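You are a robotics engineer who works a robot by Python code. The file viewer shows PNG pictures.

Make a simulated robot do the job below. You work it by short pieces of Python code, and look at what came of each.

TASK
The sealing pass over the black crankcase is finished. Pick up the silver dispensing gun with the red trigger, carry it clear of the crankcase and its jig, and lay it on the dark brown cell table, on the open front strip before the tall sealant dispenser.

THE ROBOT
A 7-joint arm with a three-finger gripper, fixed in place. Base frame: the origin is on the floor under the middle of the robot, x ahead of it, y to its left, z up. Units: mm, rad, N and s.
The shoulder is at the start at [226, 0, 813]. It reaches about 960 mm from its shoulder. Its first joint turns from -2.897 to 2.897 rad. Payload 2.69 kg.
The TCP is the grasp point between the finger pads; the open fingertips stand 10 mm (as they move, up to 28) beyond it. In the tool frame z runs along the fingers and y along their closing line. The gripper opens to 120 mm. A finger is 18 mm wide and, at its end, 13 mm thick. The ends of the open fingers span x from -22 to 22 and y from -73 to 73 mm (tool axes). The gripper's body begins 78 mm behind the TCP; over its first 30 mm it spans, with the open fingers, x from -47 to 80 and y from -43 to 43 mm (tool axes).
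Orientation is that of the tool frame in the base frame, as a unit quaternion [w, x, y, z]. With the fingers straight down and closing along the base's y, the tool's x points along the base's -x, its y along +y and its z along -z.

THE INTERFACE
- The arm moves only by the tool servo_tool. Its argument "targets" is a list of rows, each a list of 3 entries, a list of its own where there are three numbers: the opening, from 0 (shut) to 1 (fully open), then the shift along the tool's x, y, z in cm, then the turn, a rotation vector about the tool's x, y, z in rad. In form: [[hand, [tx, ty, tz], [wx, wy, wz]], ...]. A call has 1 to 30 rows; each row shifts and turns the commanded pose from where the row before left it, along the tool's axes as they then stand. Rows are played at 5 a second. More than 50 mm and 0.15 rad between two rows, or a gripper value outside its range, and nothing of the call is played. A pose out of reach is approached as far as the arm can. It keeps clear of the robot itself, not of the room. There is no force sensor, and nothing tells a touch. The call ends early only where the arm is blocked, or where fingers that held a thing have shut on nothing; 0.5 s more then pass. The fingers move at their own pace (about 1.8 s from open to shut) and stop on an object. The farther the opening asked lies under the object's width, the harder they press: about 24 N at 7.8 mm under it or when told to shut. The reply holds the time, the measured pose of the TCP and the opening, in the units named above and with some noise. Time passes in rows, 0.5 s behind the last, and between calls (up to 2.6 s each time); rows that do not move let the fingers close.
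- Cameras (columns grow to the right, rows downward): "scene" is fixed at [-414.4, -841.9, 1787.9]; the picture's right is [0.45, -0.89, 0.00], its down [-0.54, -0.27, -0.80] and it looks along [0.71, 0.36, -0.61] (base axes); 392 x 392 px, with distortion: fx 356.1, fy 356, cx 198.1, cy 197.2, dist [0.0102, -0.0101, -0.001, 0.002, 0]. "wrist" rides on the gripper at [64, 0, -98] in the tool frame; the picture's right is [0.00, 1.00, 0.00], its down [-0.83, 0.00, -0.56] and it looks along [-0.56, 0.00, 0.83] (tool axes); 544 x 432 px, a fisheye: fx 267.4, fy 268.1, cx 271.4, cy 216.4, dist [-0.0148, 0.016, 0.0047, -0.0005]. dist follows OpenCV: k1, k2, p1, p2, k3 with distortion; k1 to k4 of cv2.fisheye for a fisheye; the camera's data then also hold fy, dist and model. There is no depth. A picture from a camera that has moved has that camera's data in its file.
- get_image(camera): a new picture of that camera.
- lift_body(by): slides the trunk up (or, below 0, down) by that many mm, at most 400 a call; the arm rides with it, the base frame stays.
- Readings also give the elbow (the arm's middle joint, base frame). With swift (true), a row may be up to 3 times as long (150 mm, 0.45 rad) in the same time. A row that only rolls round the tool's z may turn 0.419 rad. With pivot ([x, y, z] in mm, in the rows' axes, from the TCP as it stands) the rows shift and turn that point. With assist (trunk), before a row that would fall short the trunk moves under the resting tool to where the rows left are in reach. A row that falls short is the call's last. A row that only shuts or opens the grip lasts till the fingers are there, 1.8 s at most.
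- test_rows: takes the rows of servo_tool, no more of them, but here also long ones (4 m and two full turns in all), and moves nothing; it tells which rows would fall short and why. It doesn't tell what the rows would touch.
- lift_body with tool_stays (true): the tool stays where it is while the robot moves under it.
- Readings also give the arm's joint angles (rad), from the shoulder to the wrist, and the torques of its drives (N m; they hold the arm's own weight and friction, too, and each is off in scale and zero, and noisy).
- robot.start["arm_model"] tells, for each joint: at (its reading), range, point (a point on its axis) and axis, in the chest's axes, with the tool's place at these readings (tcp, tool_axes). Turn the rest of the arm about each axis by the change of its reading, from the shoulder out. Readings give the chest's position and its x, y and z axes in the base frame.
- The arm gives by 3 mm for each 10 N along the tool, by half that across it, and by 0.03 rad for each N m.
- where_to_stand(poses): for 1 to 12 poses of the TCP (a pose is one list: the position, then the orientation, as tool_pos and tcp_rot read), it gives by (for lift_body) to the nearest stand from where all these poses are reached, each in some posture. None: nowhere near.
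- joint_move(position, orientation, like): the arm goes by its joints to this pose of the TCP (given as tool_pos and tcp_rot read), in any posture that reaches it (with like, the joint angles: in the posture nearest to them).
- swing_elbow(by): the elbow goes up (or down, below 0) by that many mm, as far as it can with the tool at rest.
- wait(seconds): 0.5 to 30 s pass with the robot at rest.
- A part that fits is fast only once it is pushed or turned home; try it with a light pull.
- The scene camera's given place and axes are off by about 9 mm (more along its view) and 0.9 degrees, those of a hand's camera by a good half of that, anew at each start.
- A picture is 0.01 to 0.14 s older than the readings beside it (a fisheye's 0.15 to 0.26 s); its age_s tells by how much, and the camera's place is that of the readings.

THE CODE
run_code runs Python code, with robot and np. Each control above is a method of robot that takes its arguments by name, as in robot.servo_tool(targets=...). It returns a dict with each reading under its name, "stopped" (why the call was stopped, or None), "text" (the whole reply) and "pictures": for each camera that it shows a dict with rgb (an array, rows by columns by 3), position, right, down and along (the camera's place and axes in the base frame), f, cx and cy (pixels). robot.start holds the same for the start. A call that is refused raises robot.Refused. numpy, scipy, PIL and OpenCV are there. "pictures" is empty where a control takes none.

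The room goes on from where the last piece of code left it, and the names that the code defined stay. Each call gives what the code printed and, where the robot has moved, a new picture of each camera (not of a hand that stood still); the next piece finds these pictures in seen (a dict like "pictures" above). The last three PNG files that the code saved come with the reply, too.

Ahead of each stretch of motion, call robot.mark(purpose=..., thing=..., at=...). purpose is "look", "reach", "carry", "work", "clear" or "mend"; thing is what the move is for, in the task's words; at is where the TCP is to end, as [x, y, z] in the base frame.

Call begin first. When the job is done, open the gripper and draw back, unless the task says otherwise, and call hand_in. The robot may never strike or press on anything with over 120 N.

Request:
begin()

```text
The code runs in /workdir/runs/start0.
time: 0.0
tool_pos: [617.1, 89.8, 958.7]
tcp_rot: [0.0, 0.0, 1.0, 0.0]
finger_gap: 120.1
joint angles: [0.773, 2.136, -1.026, 1.593, 2.218, -2.011, 1.131]
joint torques: [1.15, 12.98, 7.4, -4.45, 0.09, -0.09, 0.17]
elbow: [457.1, -182.3, 1021.6]
trunk travel left (down, up): [-390.0, 223.0]
chest position: [126.6, -0.1, 812.6]
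chest axes: [[1.0, 0.0, 0.0], [0.0, 1.0, 0.0], [0.0, 0.0, 1.0]]
at 0 s; pictures: scene, wrist
```

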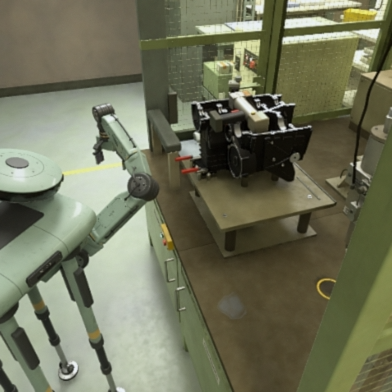

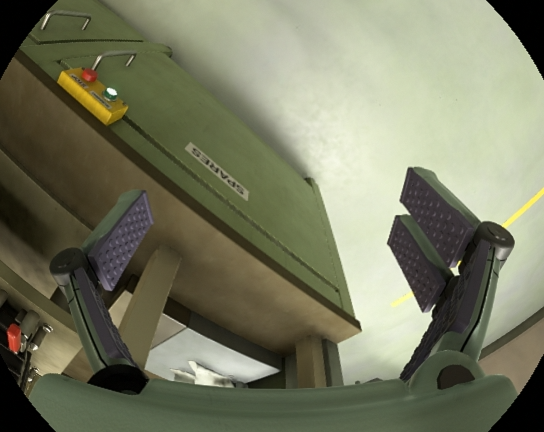

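```python
from PIL import Image
import cv2
print({k:v for k,v in robot.start.items() if k!='pictures'})
for k,p in robot.start['pictures'].items():
    print(k,{a:b for a,b in p.items() if a!='rgb'})
ims=[robot.get_image(camera='scene') for i in range(12)]
print(ims[0].keys())
S0=np.mean([i['pictures']['scene']['rgb'].astype(float) for i in ims],0)
S0u=np.clip(S0,0,255).astype(np.uint8)
Image.fromarray(S0u).resize((1176,1176),Image.LANCZOS).save('s0.png')
Image.fromarray(S0u).crop((180,70,320,190)).resize((1120,960),Image.LANCZOS).save('s0c.png')
print(ims[-1]['text'])
```

```text
{'stopped': None, 'text': 'time: 0.0\ntool_pos: [617.1, 89.8, 958.7]\ntcp_rot: [0.0, 0.0, 1.0, 0.0]\nfinger_gap: 120.1\njoint angles: [0.773, 2.136, -1.026, 1.593, 2.218, -2.011, 1.131]\njoint torques: [1.15, 12.98, 7.4, -4.45, 0.09, -0.09, 0.17]\nelbow: [457.1, -182.3, 1021.6]\ntrunk travel left (down, up): [-390.0, 223.0]\nchest position: [126.6, -0.1, 812.6]\nchest axes: [[1.0, 0.0, 0.0], [0.0, 1.0, 0.0], [0.0, 0.0, 1.0]]', 'time': 0.0, 'tool_pos': [617.1, 89.8, 958.7], 'tcp_rot': [0.0, 0.0, 1.0, 0.0], 'finger_gap': 120.1, 'joint angles': [0.773, 2.136, -1.026, 1.593, 2.218, -2.011, 1.131], 'joint torques': [1.15, 12.98, 7.4, -4.45, 0.09, -0.09, 0.17], 'elbow': [457.1, -182.3, 1021.6], 'trunk travel left (down, up)': [-390.0, 223.0], 'chest position': [126.6, -0.1, 812.6], 'chest axes': [[1.0, 0.0, 0.0], [0.0, 1.0, 0.0], [0.0, 0.0, 1.0]], 'arm_model': {'at': [0.77388, 2.13663, -1.02573, 1.59401, 2.21849, -2.00992, 1.13167], 'range': [[-2.86234, 2.86234], [-1.15192, 2.16421], [-2.56563, 2.56563], [0.03491, 2.56563], [-2.86234, 2.86234], [-2.00713, 2.00713], [-3.00197, 3.00197]], 'point': [[100.0, 0.0, 100.0], [100.0, 0.0, 0.0], [165.2, -63.7, 57.9], [331.4, -184.0, 208.4], [397.4, -109.7, 276.7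], [491.5, 90.8, 380.8], [491.5, 90.8, 310.8]], 'axis': [[0.0, 0.0, -1.0], [-0.6989, -0.7152, 0.0], [0.6038, -0.59, 0.5361], [-0.6902, -0.0505, 0.7218], [0.3847, 0.8193, 0.4252], [0.9052, -0.425, 0.0], [0.0, 0.0, -1.0]], 'slides': [False, False, False, False, False, False, False], 'tcp': [491.5, 90.8, 145.4], 'tool_axes': [[-1.0, -0.0001, 0.0], [-0.0001, 1.0, 0.0], [0.0, 0.0, -1.0]]}}
scene {'position': array([-414.4, -841.9, 1787.9]), 'right': array([ 0.4538, -0.8911,  0.    ]), 'down': array([-0.5393, -0.2747, -0.7961]), 'along': array([ 0.7094,  0.3613, -0.6052]), 'f': 356.1, 'cx': 198.1, 'cy': 197.2, 'fy': 356.0, 'dist': array([ 0.0102, -0.0101, -0.001 ,  0.002 ,  0.    ]), 'model': 'radial', 'age_s': 0.072}
wrist {'position': array([ 554.6,   90.1, 1056.8]), 'right': array([-3.8e-03,  1.0e+00, -2.0e-04]), 'down': array([0.8312, 0.0033, 0.5559]), 'along': array([ 0.5559,  0.0019, -0.8312]), 'f': 267.4, 'cx': 271.4, 'cy': 216.4, 'fy': 268.1, 'dist': array([-0.0148,  0.016 ,  0.0047, -0.0005]), 'model': 'fisheye', 'age_s': 0.191}
dict_keys(['stopped', 'text', 'taken', 'pictures'])
taken
at 0 s; pictures: s0.png, s0c.png
```

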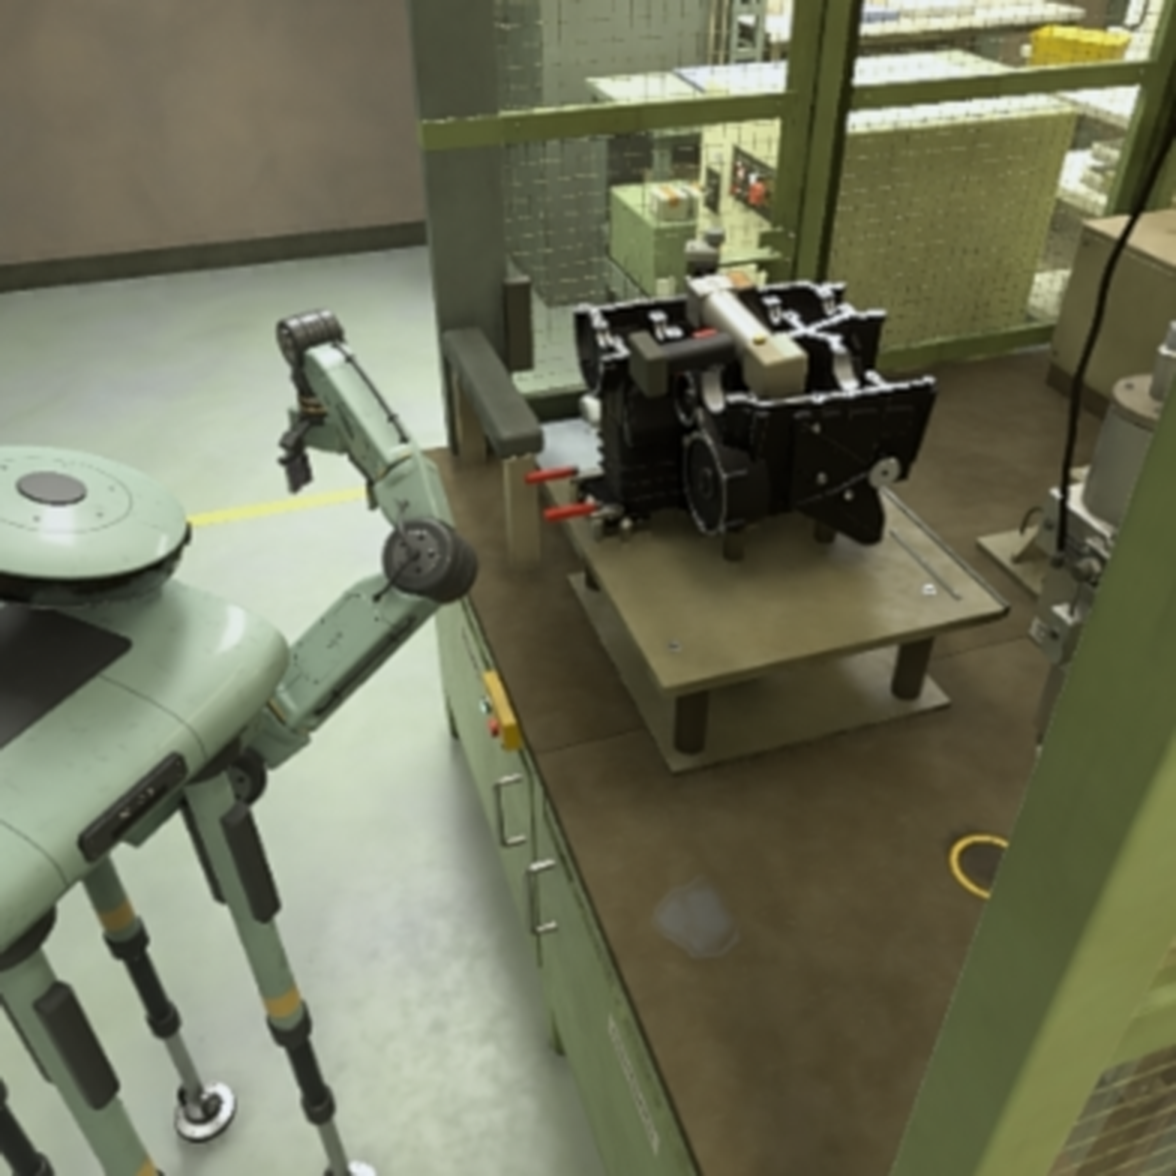

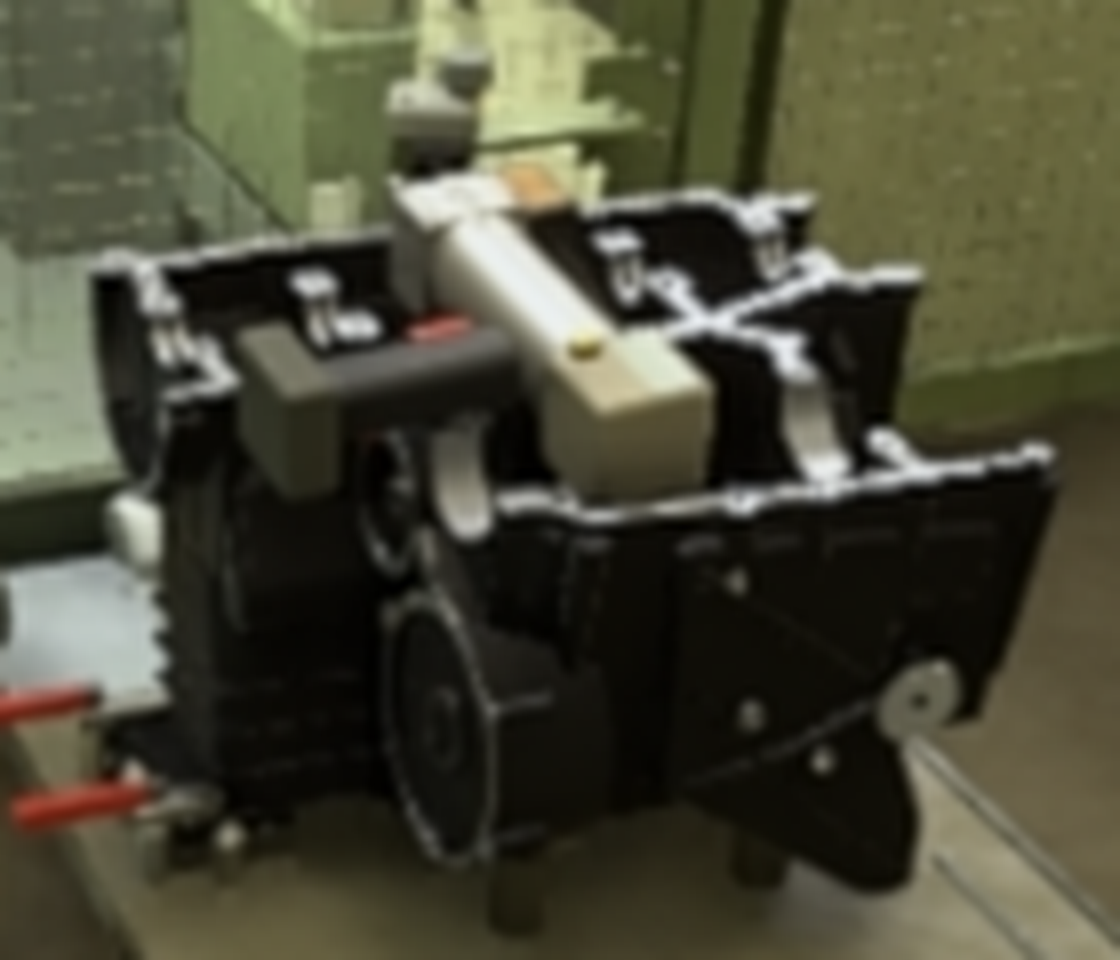

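```python
def avg(cam,n=10):
    ims=[robot.get_image(camera=cam)['pictures'][cam] for i in range(n)]
    p=dict(ims[-1]); p['rgb']=np.clip(np.mean([i['rgb'].astype(float) for i in ims],0),0,255).astype(np.uint8)
    for k in ['position','right','down','along']:
        p[k]=np.mean([i[k] for i in ims],0)
    return p
SC=avg('scene'); W0=avg('wrist')
def K(p): return np.array([[p['f'],0,p['cx']],[0,p['fy'],p['cy']],[0,0,1.]])
def Rc(p): return np.array([p['right'],p['down'],p['along']]).T
def ray(p,uv):
    uv=np.array(uv,float).reshape(1,1,2)
    if p['model']=='fisheye':
        x=(uv[0,0,0]-p['cx'])/p['f']; y=(uv[0,0,1]-p['cy'])/p['fy']; td=np.hypot(x,y); t=td; k=p['dist']
        for i in range(20): t=td/(1+k[0]*t**2+k[1]*t**4+k[2]*t**6+k[3]*t**8)
        d=np.array([np.sin(t)*x/td,np.sin(t)*y/td,np.cos(t)])
    else:
        n=cv2.undistortPoints(uv,K(p),np.array(p['dist']))[0,0]; d=np.array([n[0],n[1],1.])
    d=Rc(p)@d
    return np.array(p['position'],float),d/np.linalg.norm(d)
def proj(p,X):
    c=np.linalg.solve(Rc(p),np.array(X,float)-p['position'])
    if p['model']=='fisheye':
        r=np.hypot(c[0],c[1]); t=np.arctan2(r,c[2]); k=p['dist']; td=t*(1+k[0]*t**2+k[1]*t**4+k[2]*t**6+k[3]*t**8)
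        return np.array([p['cx']+p['f']*td*c[0]/r,p['cy']+p['fy']*td*c[1]/r])
    return cv2.projectPoints(c.reshape(1,1,3),np.zeros(3),np.zeros(3),K(p),np.array(p['dist']))[0][0,0]
def tri(obs):
    A=np.zeros((3,3));b=np.zeros(3)
    for p,uv in obs:
        o,d=ray(p,uv);M=np.eye(3)-np.outer(d,d);A+=M;b+=M@o
    X=np.linalg.solve(A,b)
    return X.round(1),[ (proj(p,X)-uv).round(1) for p,uv in obs]
def onz(p,uv,z):
    o,d=ray(p,uv);return (o+d*(z-o[2])/d[2]).round(1)
from PIL import ImageDraw
def crop(p,box,s,name,gamma=1.0,grid=10,pts=None):
    a=(255*(p['rgb']/255.)**gamma).astype(np.uint8)
    im=Image.fromarray(a).crop(box).resize(((box[2]-box[0])*s,(box[3]-box[1])*s),Image.BICUBIC)
    d=ImageDraw.Draw(im)
    for x in range(-(-box[0]//grid)*grid,box[2],grid):
        X=(x-box[0]+.5)*s; d.line([(X,0),(X,8)],fill=(0,255,255)); d.text((X+2,8),str(x),fill=(0,255,255))
    for y in range(-(-box[1]//grid)*grid,box[3],grid):
        Y=(y-box[1]+.5)*s; d.line([(0,Y),(8,Y)],fill=(0,255,255)); d.text((10,Y-5),str(y),fill=(0,255,255))
    if pts is not None:
        for X3 in pts:
            u=proj(p,X3); X=(u[0]-box[0]+.5)*s;Y=(u[1]-box[1]+.5)*s
            d.ellipse([X-3,Y-3,X+3,Y+3],outline=(255,0,255))
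    im.save(name)
crop(W0,(0,0,544,432),2,'w0.png',0.8,50)
crop(SC,(130,90,250,270),6,'s1.png',0.7)
crop(SC,(290,40,392,320),4,'s2.png',0.8,20)
```

```text
at 0 s; pictures: w0.png, s1.png, s2.png
```

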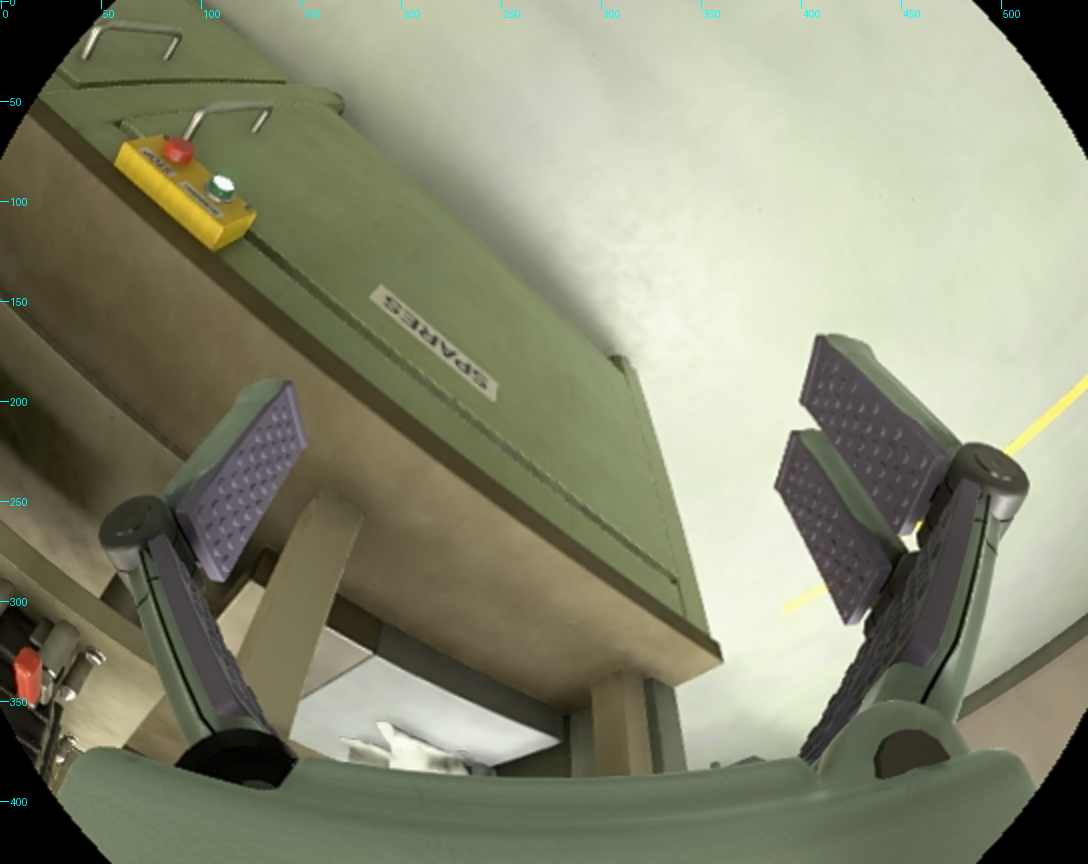

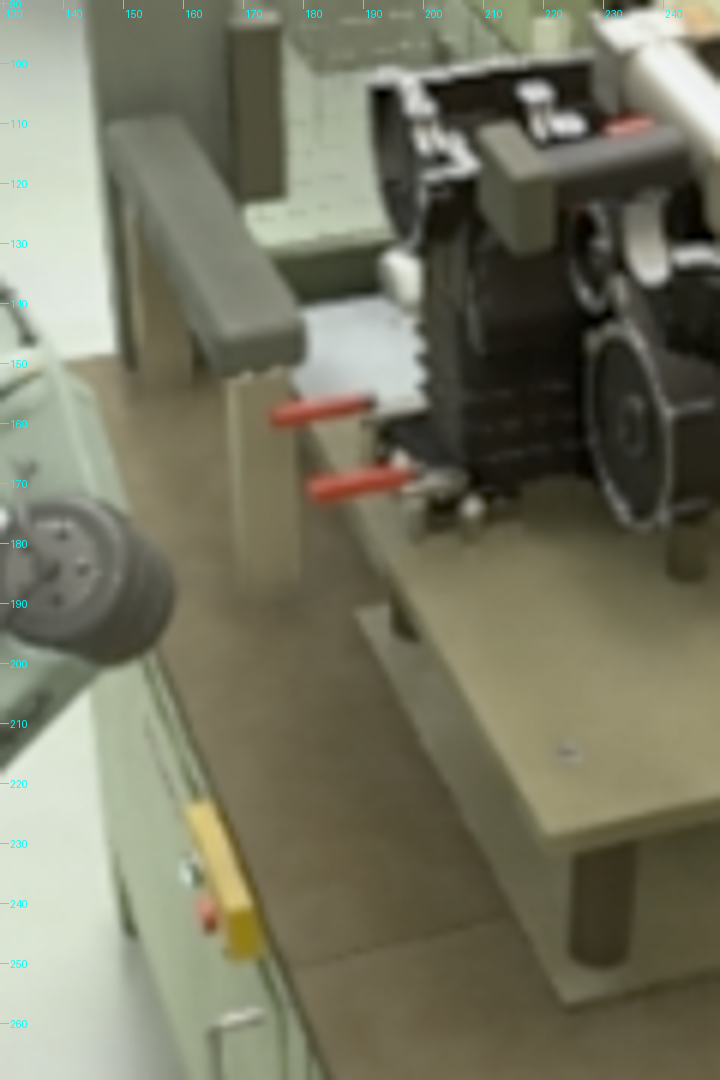

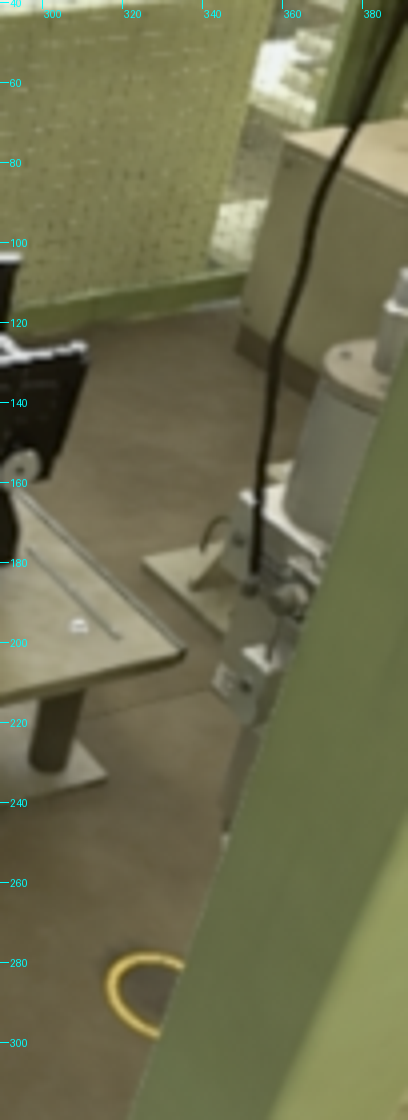

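```python
print('red',tri([(SC,(164,241.5)),(W0,(89.5,75))]))
print('green',tri([(SC,(161.3,234.5)),(W0,(111,92))]))
print('ybox far top',tri([(SC,(164.5,223)),(W0,(108,124.5))]))
print('ybox near top',tri([(SC,(172.5,240.5)),(W0,(57.5,82))]))
print('post',tri([(SC,(169.5,188.5)),(W0,(161,245))]))
print('post far',tri([(SC,(153.5,155)),(W0,(308,335))]))
print('leg',tri([(SC,(150.5,245)),(W0,(312,178))]))
print('clamp',tri([(SC,(175,158.5)),(W0,(13,328))]),tri([(SC,(181,171)),(W0,(13,328))]))
for z in (720,740,760):
    print(z)
    for n,uv in dict(e1=(177,250),e2=(232,391),jb1=(224,257),jb2=(316,234),jb3=(189,192),stain=(232,306),ring=(328,288),post=(169.5,188.5),dispbase=(325,180)).items(): print(n,onz(SC,uv,z))
    print([onz(W0,uv,z) for uv in [(14,58),(150,180),(361,331)]])
```

```text
red (array([ 539.2, -191.6,  674.4]), [array([ 1.2, -0.8]), array([ 2. , -3.6])])
green (array([ 574.5, -155.6,  672.2]), [array([ 1.2, -0.8]), array([ 2. , -3.7])])
ybox far top (array([ 618.9, -148.3,  705.8]), [array([ 1.2, -1.1]), array([ 2.2, -4.6])])
ybox near top (array([ 536.7, -237.7,  703.2]), [array([ 1.1, -0.9]), array([ 1.8, -3.5])])
post (array([793.2, -72.4, 765.7]), [array([ 0.6, -1.2]), array([ 0.9, -4.4])])
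post far (array([1009.3,  161.7,  780.1]), [array([ 0. , -1.1]), array([-0.6, -3. ])])
leg (array([1057.2,  278.9,  -18.1]), [array([ 1.3, -0.7]), array([ 1.4, -1.9])])
clamp (array([ 725.6, -148.9,  987.7]), [array([ 0. , -0.1]), array([ 0. , -0.3])]) (array([ 730.3, -178.3,  959.3]), [array([ 0.7, -5.9]), array([  0.9, -24.3])])
720
e1 [ 475.1 -290.6  720. ]
e2 [  57.7 -710.5  720. ]
jb1 [ 527.6 -480.   720. ]
jb2 [ 833.9 -781.7  720. ]
jb3 [ 855.2 -143.7  720. ]
stain [ 325.4 -599.2  720. ]
ring [ 559.8 -884.9  720. ]
post [836.5 -40.4 720. ]
dispbase [1274.2 -732.6  720. ]
[array([ 478.4, -320.7,  720. ]), array([715.2, -91.2, 720. ]), array([1120.1,  314.5,  720. ])]
740
e1 [ 458.4 -300.9  740. ]
e2 [  48.8 -713.   740. ]
jb1 [ 509.9 -486.8  740. ]
jb2 [ 810.5 -782.8  740. ]
jb3 [ 831.4 -156.8  740. ]
stain [ 311.5 -603.8  740. ]
ring [ 541.6 -884.1  740. ]
post [813.1 -55.4 740. ]
dispbase [1242.6 -734.7  740. ]
[array([ 482.9, -296.3,  740. ]), array([705.6, -80.4, 740. ]), array([1086.6,  301.2,  740. ])]
760
e1 [ 441.7 -311.3  760. ]
e2 [  40.  -715.4  760. ]
jb1 [ 492.3 -493.5  760. ]
jb2 [ 787.1 -783.9  760. ]
jb3 [ 807.6 -169.8  760. ]
stain [ 297.7 -608.3  760. ]
ring [ 523.3 -883.3  760. ]
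post [789.6 -70.5 760. ]
dispbase [1211.  -736.7  760. ]
[array([ 487.4, -271.9,  760. ]), array([696.1, -69.6, 760. ]), array([1053. ,  287.8,  760. ])]
at 0 s; pictures: none, as the robot has not moved
```

```python
from scipy.spatial.transform import Rotation as Rot
U=np.array([1,1,0])/2**.5; V=np.array([1,-1,0])/2**.5; Z=np.array([0,0,1.])
def uvz(X): X=np.array(X,float); return np.array([X@U,X@V,X[2]]).round(1)
def xyz(u,v,z): return u*U+v*V+z*Z
def height(p,uv,xy):
    o,d=ray(p,uv); t=((np.array(xy[:2])-o[:2])@d[:2])/(d[:2]@d[:2]); return (o+t*d).round(1)
for b,t in [((229.5,247),(224,214.5)),((302,229),(309,196))]:
    B=onz(SC,b,760); print(uvz(B),uvz(height(SC,t,B)))
for uv in [(221.5,228.5),(335,202),(244,185),(275,179),(200,178)]: print('plate',uvz(onz(SC,uv,890)))
for z in (1100,1140,1180,1220):
    print(z)
    for n,uv in dict(grip=(231,114),butt=(215,114),rear=(260,118),front=(237,95),cc_nr=(311,127),cc_nl=(243,133),cc_fl=(192,103),cc_fr=(281,95)).items(): print('  ',n,uvz(onz(SC,uv,z)),onz(SC,uv,z))
for uv in [(391,121),(297,391)]:
    o,d=ray(SC,uv); print(uvz(o),[uvz(o+d*(v-o@V)/(d@V)) for v in (545,600)])
print(proj(SC,[617.1,89.8,958.7]),proj(SC,[457.1,-182.3,1021.6]),proj(SC,[617.1,89.8,1194]))
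crop(SC,(70,90,170,210),8,'s3.png',0.8,pts=[[617.1,89.8,958.7],[617,89.8-66,949],[617,89.8+66,949],[457.1,-182.3,1021.6],[617.1,89.8,1194],[554.6,90,1057]])
```

```text
[ 43.2 738.  760. ] [ 54.9 711.  928.4]
[  47.6 1071.8  760. ] [  49.6 1069.3  935.3]
plate [ 24.2 690.8 890. ]
plate [  31.1 1188.4  890. ]
plate [256.7 884.9 890. ]
plate [ 256.4 1034.9  890. ]
plate [367.6 719.6 890. ]
1100
   grip [ 526.8  921.2 1100. ] [1023.9 -278.9 1100. ]
   butt [ 549.7  851.4 1100. ] [ 990.7 -213.3 1100. ]
   rear [ 446.2 1028.8 1100. ] [1043. -412. 1100.]
   front [ 731.9 1037.7 1100. ] [1251.3 -216.3 1100. ]
   cc_nr [ 295.8 1196.4 1100. ] [1055.1 -636.8 1100. ]
   cc_nl [ 335.7  897.2 1100. ] [ 871.8 -397.1 1100. ]
   cc_fl [ 705.   788.7 1100. ] [1056.2  -59.2 1100. ]
   cc_fr [ 661.3 1250.6 1100. ] [1351.9 -416.7 1100. ]
1140
   grip [ 444.5  885.3 1140. ] [ 940.3 -311.7 1140. ]
   butt [ 466.1  819.4 1140. ] [ 909.  -249.8 1140. ]
   rear [ 368.5  986.6 1140. ] [ 958.2 -437.  1140. ]
   front [ 637.7  995.  1140. ] [1154.5 -252.7 1140. ]
   cc_nr [ 227.  1144.4 1140. ] [ 969.7 -648.7 1140. ]
   cc_nl [ 264.5  862.7 1140. ] [ 797.1 -423.  1140. ]
   cc_fl [ 612.4  760.4 1140. ] [ 970.7 -104.7 1140. ]
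   cc_fr [ 571.2 1195.4 1140. ] [1249.2 -441.4 1140. ]
1180
   grip [ 362.2  849.2 1180. ] [ 856.6 -344.4 1180. ]
   butt [ 382.5  787.5 1180. ] [ 827.3 -286.4 1180. ]
   rear [ 291.   944.3 1180. ] [ 873.5 -462.  1180. ]
   front [ 543.4  952.3 1180. ] [1057.6 -289.1 1180. ]
   cc_nr [ 158.1 1092.3 1180. ] [ 884.2 -660.6 1180. ]
   cc_nl [ 193.4  828.1 1180. ] [ 722.3 -448.8 1180. ]
   cc_fl [ 519.7  732.1 1180. ] [ 885.2 -150.2 1180. ]
   cc_fr [ 481.1 1140.3 1180. ] [1146.5 -466.1 1180. ]
1220
   grip [ 279.9  813.2 1220. ] [ 773.  -377.1 1220. ]
   butt [ 298.9  755.5 1220. ] [ 745.6 -322.9 1220. ]
   rear [ 213.3  902.1 1220. ] [ 788.7 -487.  1220. ]
   front [ 449.2  909.4 1220. ] [ 960.7 -325.4 1220. ]
   cc_nr [  89.2 1040.4 1220. ] [ 798.8 -672.6 1220. ]
   cc_nl [ 122.2  793.5 1220. ] [ 647.5 -474.7 1220. ]
   cc_fl [ 427.   703.8 1220. ] [ 799.6 -195.7 1220. ]
   cc_fr [ 391.  1085.2 1220. ] [1043.8 -490.9 1220. ]
[-888.3  302.3 1787.9] [array([-671.5,  545. , 1655.3]), array([-622.3,  600. , 1625.3])]
[-888.3  302.3 1787.9] [array([-674.5,  545. , 1169.4]), array([-626. ,  600. , 1029.2])]
[116.03248784 162.71278467] [146.27865068 186.11573611] [107.82428065 112.49687684]
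at 0 s; pictures: s3.png
```

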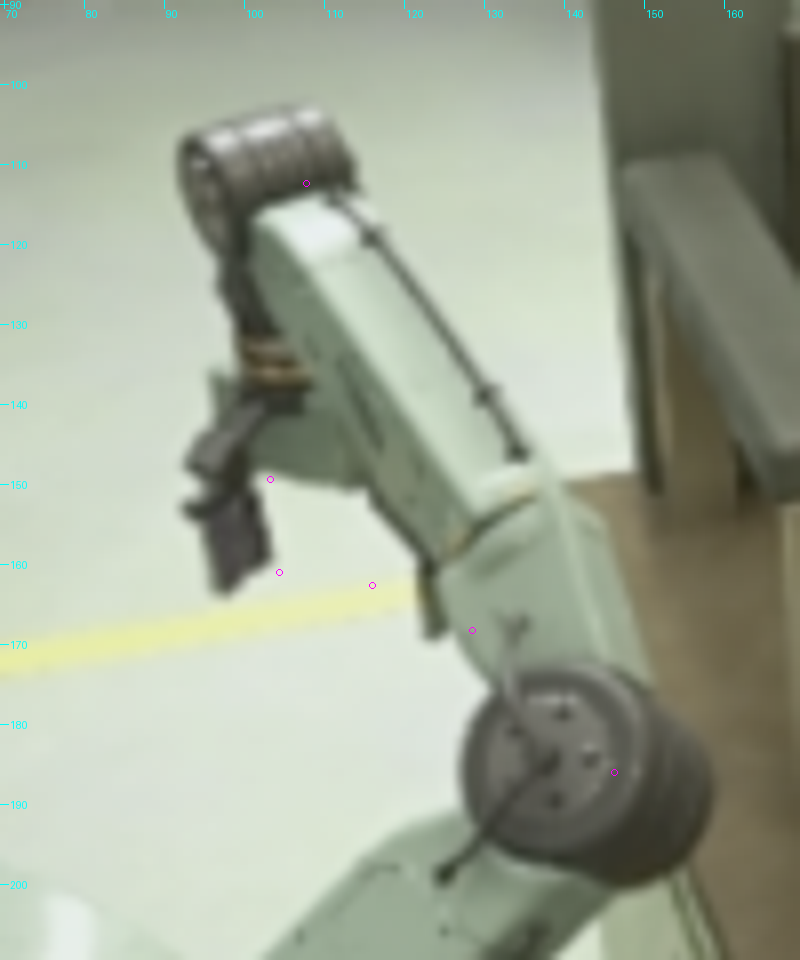

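```python
from scipy.optimize import least_squares
def adj(p,x):
    q=dict(p); R=Rc(p)@Rot.from_rotvec(x[:3]).as_matrix()
    q['right'],q['down'],q['along']=R.T; q['position']=p['position']+Rc(p)@x[3:6]; return q
pairs=[((164,241.5),(89.5,75)),((161.3,234.5),(111,92)),((164.5,223),(108,124.5)),((172.5,240.5),(57.5,82)),((169.5,188.5),(161,245)),((153.5,155),(308,335))]
known=[([617,89.8-66,949],(123.5,169)),([617,89.8+66,949],(99.7,162)),([457.1,-182.3,1021.6],(142.5,186)),([617.1,89.8,1194],(103,112.5))]
def res(x):
    s=adj(SC,x[:6]);w=adj(W0,x[6:12]);r=[]
    for X,uv in known: r+=list((proj(s,X)-uv)/0.8)
    for i,(a,b) in enumerate(pairs):
        X=x[12+3*i:15+3*i]; r+=list((proj(s,X)-a)/0.7)+list((proj(w,X)-b)/1.0)
    r+=list(x[:3]/0.01)+list(x[3:6]/7)+list(x[6:9]/0.006)+list(x[9:12]/3.5)
    return np.array(r)
x0=np.r_[np.zeros(12),np.concatenate([tri([(SC,a),(W0,b)])[0] for a,b in pairs])]
sol=least_squares(res,x0,x_scale='jac');print(sol.x[:12].round(4),[uvz(X) for X in sol.x[12:].reshape(-1,3)],sol.cost)
SA=adj(SC,sol.x[:6])
for b,t in [((229.5,247),(224,214.5)),((302,229),(309,196))]:
    B=onz(SA,b,760); print(uvz(B),uvz(height(SA,t,B)))
for z in (1160,1200,1240):
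    print(z)
    for n,uv in dict(grip=(231,114),butt=(215,114),rear=(260,118),front=(237,95),cc_nr=(311,127),cc_nl=(243,133),cc_fl=(192,103),cc_fr=(281,95)).items(): print('  ',n,uvz(onz(SA,uv,z)))
def Rtool(yaw,tilt,camtop=True):
    # yaw: heading of the approach, from V toward U
    h=np.cos(yaw)*V+np.sin(yaw)*U
    z=np.sin(tilt)*h-np.cos(tilt)*Z; x=np.cos(tilt)*h+np.sin(tilt)*Z
    if not camtop: x=-x
    return np.array([x,np.cross(z,x),z]).T
def quat(R): q=Rot.from_matrix(R).as_quat(); return [float(q[3]),float(q[0]),float(q[1]),float(q[2])]
def Rq(q): return Rot.from_quat([q[1],q[2],q[3],q[0]]).as_matrix()
for P in [(300,840,1185),(330,920,1185)]:
  for t in (0,15,25,35,45,60):
    r=robot.where_to_stand(poses=[list(map(float,xyz(*P)))+quat(Rtool(0,np.radians(t)))])
    print(P,t,r['text'])
```

```text
[ 2.9000e-03  1.0500e-02  6.8000e-03  9.2300e-01  3.8972e+00  1.2559e+00
  2.8000e-03 -1.6000e-03 -2.6000e-03 -1.6192e+00 -7.2190e-01  1.5647e+00] [array([242.4, 526.7, 671.5]), array([293.2, 526.5, 668.7]), array([330.2, 554.6, 701.3]), array([207.4, 557.8, 700.3]), array([512.9, 630.1, 755.6]), array([870.1, 631.2, 751.1])] 3.085662828964274
[ 37.9 751.7 760. ] [ 50.  724.7 927.9]
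[  38.7 1085.6  760. ] [  40.7 1083.1  934.9]
1160
   grip [ 396.9  885.4 1160. ]
   butt [ 418.5  821.7 1160. ]
   rear [ 322.1  982.7 1160. ]
   front [ 584.4  994.8 1160. ]
   cc_nr [ 182.7 1133.9 1160. ]
   cc_nl [ 221.8  860.9 1160. ]
   cc_fl [ 561.7  766.4 1160. ]
   cc_fr [ 517.9 1188.8 1160. ]
1200
   grip [ 314.5  848.  1200. ]
   butt [ 334.7  788.5 1200. ]
   rear [ 244.4  939.  1200. ]
   front [ 489.9  950.5 1200. ]
   cc_nr [ 114.  1080.6 1200. ]
   cc_nl [ 150.6  825.1 1200. ]
   cc_fl [ 468.6  736.7 1200. ]
   cc_fr [ 427.7 1132.1 1200. ]
1240
   grip [ 231.9  810.6 1240. ]
   butt [ 250.8  755.3 1240. ]
   rear [ 166.7  895.5 1240. ]
   front [ 395.4  906.1 1240. ]
   cc_nr [  45.2 1027.4 1240. ]
   cc_nl [  79.3  789.3 1240. ]
   cc_fl [ 375.5  707.  1240. ]
   cc_fr [ 337.4 1075.2 1240. ]
(300, 840, 1185) 0 by: None
(300, 840, 1185) 15 by: None
(300, 840, 1185) 25 by: None
(300, 840, 1185) 35 by: 200.0
(300, 840, 1185) 45 by: 200.0
(300, 840, 1185) 60 by: 200.0
(330, 920, 1185) 0 by: None
(330, 920, 1185) 15 by: None
(330, 920, 1185) 25 by: None
(330, 920, 1185) 35 by: None
(330, 920, 1185) 45 by: None
(330, 920, 1185) 60 by: 200.0
at 0 s; pictures: scene, wrist
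```

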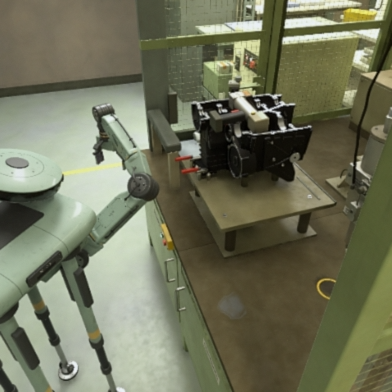

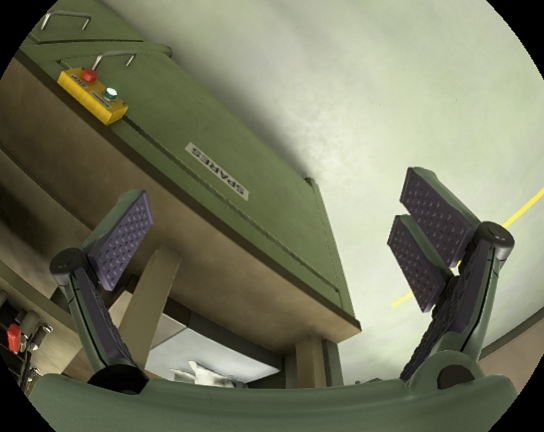

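```python
AM=robot.start['arm_model']
def fk(q,chest):
    R=np.eye(3);t=np.zeros(3);pts=[]
    for i in range(7):
        a=np.array(AM['axis'][i]);p=np.array(AM['point'][i]);pts.append(R@p+t+chest)
        Ri=Rot.from_rotvec(a/np.linalg.norm(a)*(q[i]-AM['at'][i])).as_matrix()
        t=R@(p-Ri@p)+t;R=R@Ri
    return R@np.array(AM['tcp'])+t+chest,R@np.array(AM['tool_axes']).T,pts
def rows_from(P0,R0,poses,hands):
    rows=[];P=np.array(P0,float);R=R0
    if np.isscalar(hands): hands=[hands]*len(poses)
    for (P1,R1),h in zip(poses,hands):
        rows.append([float(h),[float(v) for v in R.T@(P1-P)/10],[float(v) for v in Rot.from_matrix(R.T@R1).as_rotvec()]]);P=np.array(P1,float);R=R1
    return rows
def ease(n,a=0.25):
    t=(np.arange(n)+.5)/n; v=np.minimum(1,np.minimum(t,1-t)/a+0.12); return np.cumsum(v)/v.sum()
def slerp(R0,R1,s): return R0@Rot.from_rotvec(s*Rot.from_matrix(R0.T@R1).as_rotvec()).as_matrix()
robot.mark(purpose='reach',thing='silver dispensing gun',at=[617,90,1178])
r=robot.lift_body(by=220); print(r['text'])
W1=avg('wrist'); S1=avg('scene',4)
crop(W1,(0,0,544,432),2,'w1.png',0.8,50)
```

```text
time: 3.3
tool_pos: [617.9, 90.9, 1178.3]
tcp_rot: [0.0, 0.0, 1.0, 0.0]
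finger_gap: 120.1
joint angles: [0.773, 2.138, -1.026, 1.593, 2.218, -2.009, 1.131]
joint torques: [0.32, 13.78, 7.28, -4.59, 0.17, -0.14, 0.09]
elbow: [456.2, -182.3, 1240.2]
trunk travel left (down, up): [-610.0, 3.0]
chest position: [125.1, 0.3, 1033.2]
chest axes: [[1.0, 0.0, 0.0001], [0.0, 1.0, 0.0], [-0.0001, 0.0, 1.0]]
at 3 s; pictures: scene, wrist, w1.png
```

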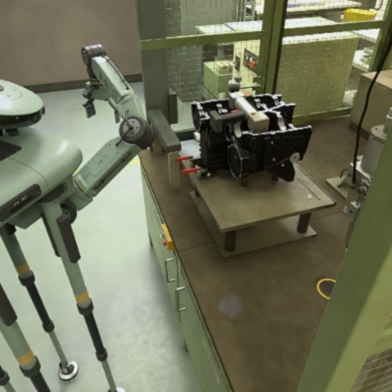

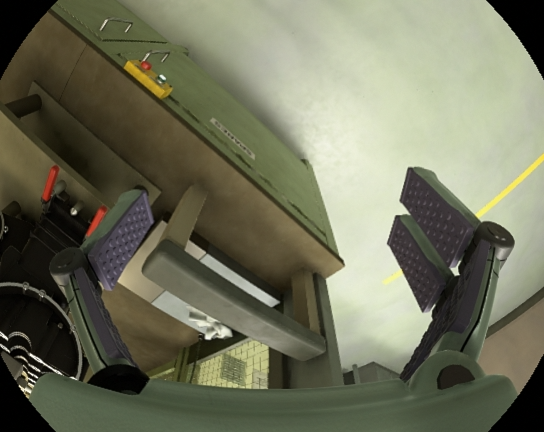

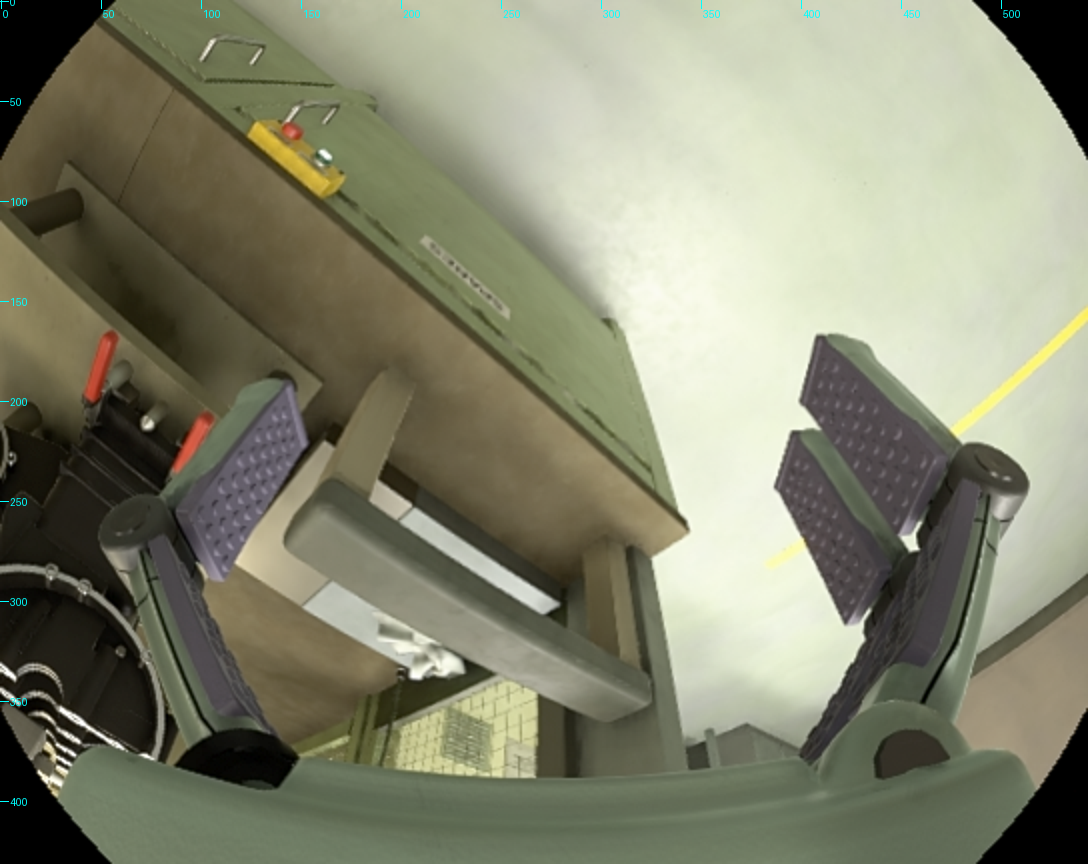

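```python
P=np.array(r['tool_pos']);R=Rq(r['tcp_rot'])
def bez(pts,s):
    pts=[np.array(p,float) for p in pts]
    while len(pts)>1: pts=[a*(1-s)+b*s for a,b in zip(pts[:-1],pts[1:])]
    return pts[0]
P1=xyz(310,660,1350);R1=Rtool(0,np.radians(58))
ss=ease(24,0.2)
poses=[(bez([P,xyz(430,520,1310),P1],s),slerp(R,R1,s)) for s in ss]
rows=rows_from(P,R,poses,1)
print(max(np.linalg.norm(x[1]) for x in rows),max(np.linalg.norm(x[2]) for x in rows))
t=robot.test_rows(targets=rows);print(t['text'])
print(uvz(tri([(W0,(361,331)),(W1,(344.5,266.5))])[0]),uvz(tri([(SA,(224,257)),(W1,(34,81))])[0]),uvz(tri([(SA,(189,192)),(W1,(161,192))])[0]),uvz(tri([(SA,(178,250.5)),(W1,(87,44))])[0]))
```

```text
2.0145981004646187 0.12117347438964912
would fall short: row 2, 3, 4, 5, 6, 7, 8, 9, 10, 11, 12, 13, 14, 15, 16, 17, 18, 19, 20, 21, 23 (row 2: joint 2, 6 at its end (1 is at the shoulder); short by 9.0 mm and 0.052 rad; another posture of the arm reaches the last pose; with assist the robot looks for a place from which the rows are in reach)
[977.9 553.5 742.1] [  8.3 715.1 742.6] [470.1 717.7 742.9] [107.8 553.1 735.4]
at 3 s; pictures: scene, wrist
```

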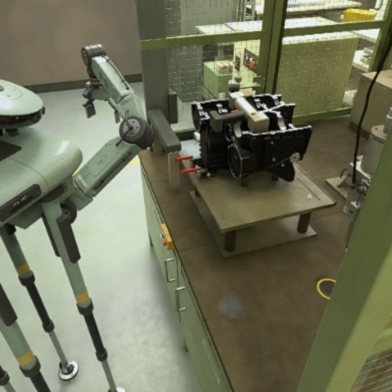

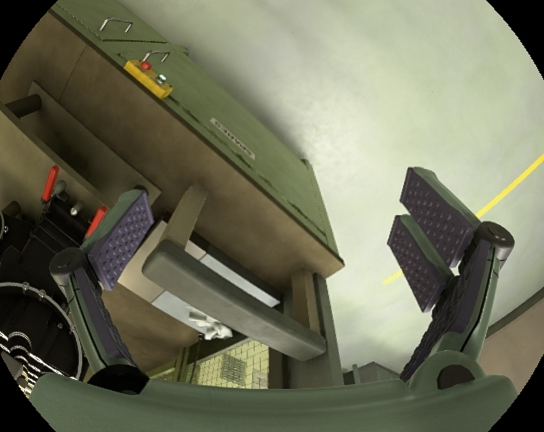

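```python
LO=np.array(AM['range'])[:,0];HI=np.array(AM['range'])[:,1]
def ik(P,R,q0,chest,m=0.03,w=1.0):
    def f(q):
        p,Rr,_=fk(q,chest); return np.r_[p-P,300*Rot.from_matrix(Rr.T@R).as_rotvec(),w*(q-q0)]
    s=least_squares(f,np.clip(q0,LO+m+1e-3,HI-m-1e-3),bounds=(LO+m,HI-m))
    return s.x,np.linalg.norm(s.fun[:6])
chest=np.array(r['chest position']);q0=np.array(r['joint angles'])
for pp,t in [((310,660,1350),58),((310,680,1320),55),((310,700,1310),50),((310,700,1300),55),((310,700,1320),60),((310,840,1185),45),((310,840,1185),35),((310,840,1260),45),((310,840,1260),55),((310,900,1185),55)]:
    q,e=ik(xyz(*pp),Rtool(0,np.radians(t)),q0,chest); print(pp,t,q.round(2),round(e,1),uvz(fk(q,chest)[2][3]))
```

```text
(310, 660, 1350) 58 [ 1.32  2.13 -0.8   1.59  1.22 -1.85 -2.13] 0.0 [  32.2  422.2 1246.2]
(310, 680, 1320) 55 [ 1.36  2.13 -0.88  1.59  1.29 -1.78 -2.11] 0.0 [  23.8  419.3 1244.5]
(310, 700, 1310) 50 [ 1.31  2.13 -0.92  1.48  1.32 -1.79 -2.17] 0.0 [  36.7  426.5 1243.4]
(310, 700, 1300) 55 [ 1.39  2.13 -0.95  1.6   1.3  -1.7  -2.1 ] 0.0 [  17.   417.  1242.9]
(310, 700, 1320) 60 [ 1.39  2.13 -0.92  1.62  1.23 -1.68 -2.09] 0.0 [  15.6  415.8 1243.5]
(310, 840, 1185) 45 [ 1.24  2.13 -1.41  1.26  1.47 -1.37 -2.25] 0.0 [  57.4  444.7 1230.2]
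(310, 840, 1185) 35 [ 1.12  2.12 -1.42  1.02  1.56 -1.52 -2.4 ] 0.0 [  93.8  457.6 1226.4]
(310, 840, 1260) 45 [ 1.11  2.13 -1.26  1.01  1.37 -1.53 -2.42] 0.0 [  97.   453.  1234.5]
(310, 840, 1260) 55 [ 1.24  2.13 -1.27  1.25  1.29 -1.39 -2.26] 0.0 [  58.9  442.4 1234.1]
(310, 900, 1185) 55 [ 1.19  2.13 -1.56  1.18  1.36 -1.15 -2.22] 0.0 [  71.3  452.1 1225.9]
at 3 s; pictures: none, as the robot has not moved
```

```python
P1=xyz(310,670,1330);R1=Rtool(0,np.radians(56))
q1,e=ik(P1,R1,q0,chest,m=0.08);print(q1,e)
ss=ease(26,0.18)
dP=P-fk(q0,chest)[0]
poses=[]
for s in ss:
    p_,R_,_=fk(q0+(q1-q0)*s,chest);poses.append((p_+dP*(1-s),R_))
print([list(uvz(p_)) for p_,_ in poses[::3]])
rows=rows_from(P,R,poses,1)
print(max(np.linalg.norm(x[1]) for x in rows),max(np.linalg.norm(x[2]) for x in rows))
t=robot.test_rows(targets=rows);print(t['text'])
```

```text
[ 1.29650534  2.08421    -0.80658474  1.59584612  1.19764131 -1.87428389
 -2.13522197] 0.016361720484366772
[[np.float64(501.1), np.float64(376.1), np.float64(1178.8)], [np.float64(498.7), np.float64(406.1), np.float64(1184.4)], [np.float64(489.9), np.float64(452.6), np.float64(1196.3)], [np.float64(474.5), np.float64(498.7), np.float64(1212.0)], [np.float64(452.2), np.float64(543.0), np.float64(1231.4)], [np.float64(422.8), np.float64(584.2), np.float64(1254.2)], [np.float64(386.7), np.float64(621.0), np.float64(1279.9)], [np.float64(344.4), np.float64(651.8), np.float64(1308.1)], [np.float64(313.7), np.float64(668.3), np.float64(1327.7)]]
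2.006766371675183 0.12360304880841533
every row is in reach
at 3 s; pictures: scene, wrist
```

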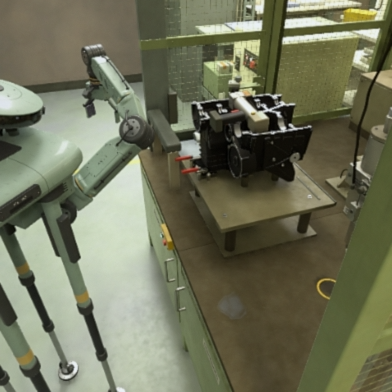

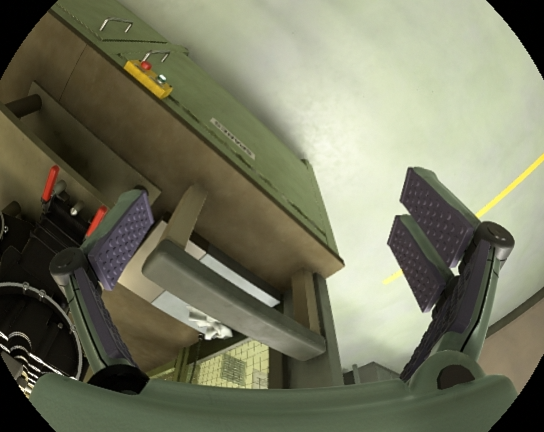

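```python
robot.mark(purpose='reach',thing='silver dispensing gun',at=[float(v) for v in P1])
r=robot.servo_tool(targets=rows);print(r['text'])
W2=avg('wrist'); S2=avg('scene',6)
crop(W2,(0,0,544,432),2,'w2.png',0.7,50)
```

```text
time: 8.9
tool_pos: [692.4, -253.7, 1329.6]
tcp_rot: [0.179, 0.816, -0.338, 0.434]
finger_gap: 120.1
joint angles: [1.26, 2.047, -0.775, 1.604, 1.147, -1.923, -2.149]
joint torques: [1.35, 13.94, 6.33, -2.54, -1.08, 0.75, 0.13]
elbow: [348.1, -284.8, 1218.6]
joints allow a turn about the tool's z of: [5.061, 0.0]
trunk travel left (down, up): [-610.0, 3.0]
chest position: [125.6, 0.4, 1034.0]
chest axes: [[1.0, 0.0, -0.0001], [0.0, 1.0, 0.0], [0.0001, 0.0, 1.0]]
at 9 s; pictures: scene, wrist, w2.png
```

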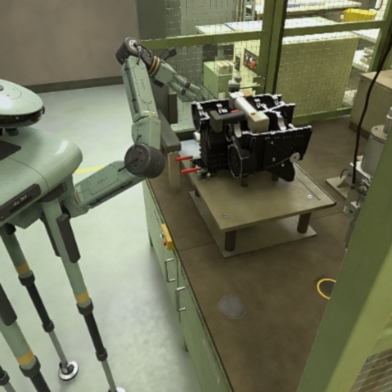

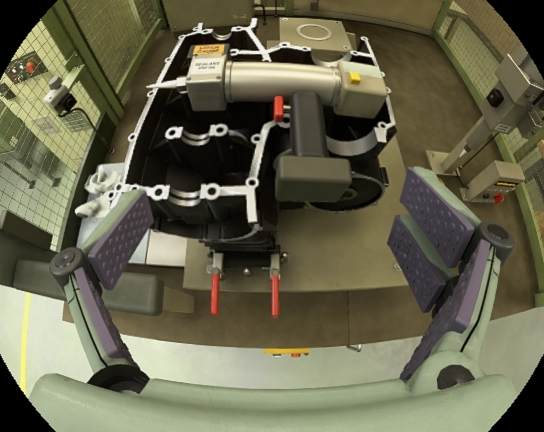

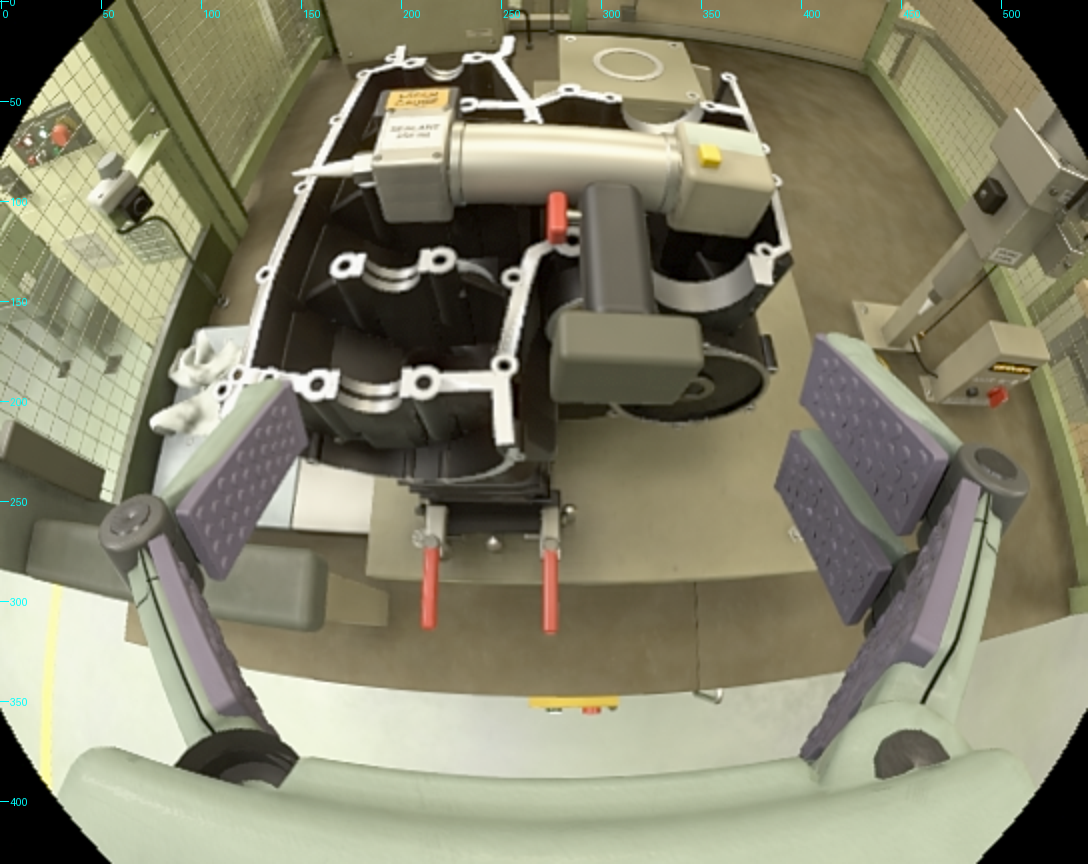

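```python
crop(W2,(250,50,400,220),7,'a.png',0.7)
crop(W2,(135,25,285,150),7,'b.png',0.9)
crop(SA,(200,85,280,140),14,'c.png',0.7,5)
```

```text
at 9 s; pictures: a.png, b.png, c.png
```

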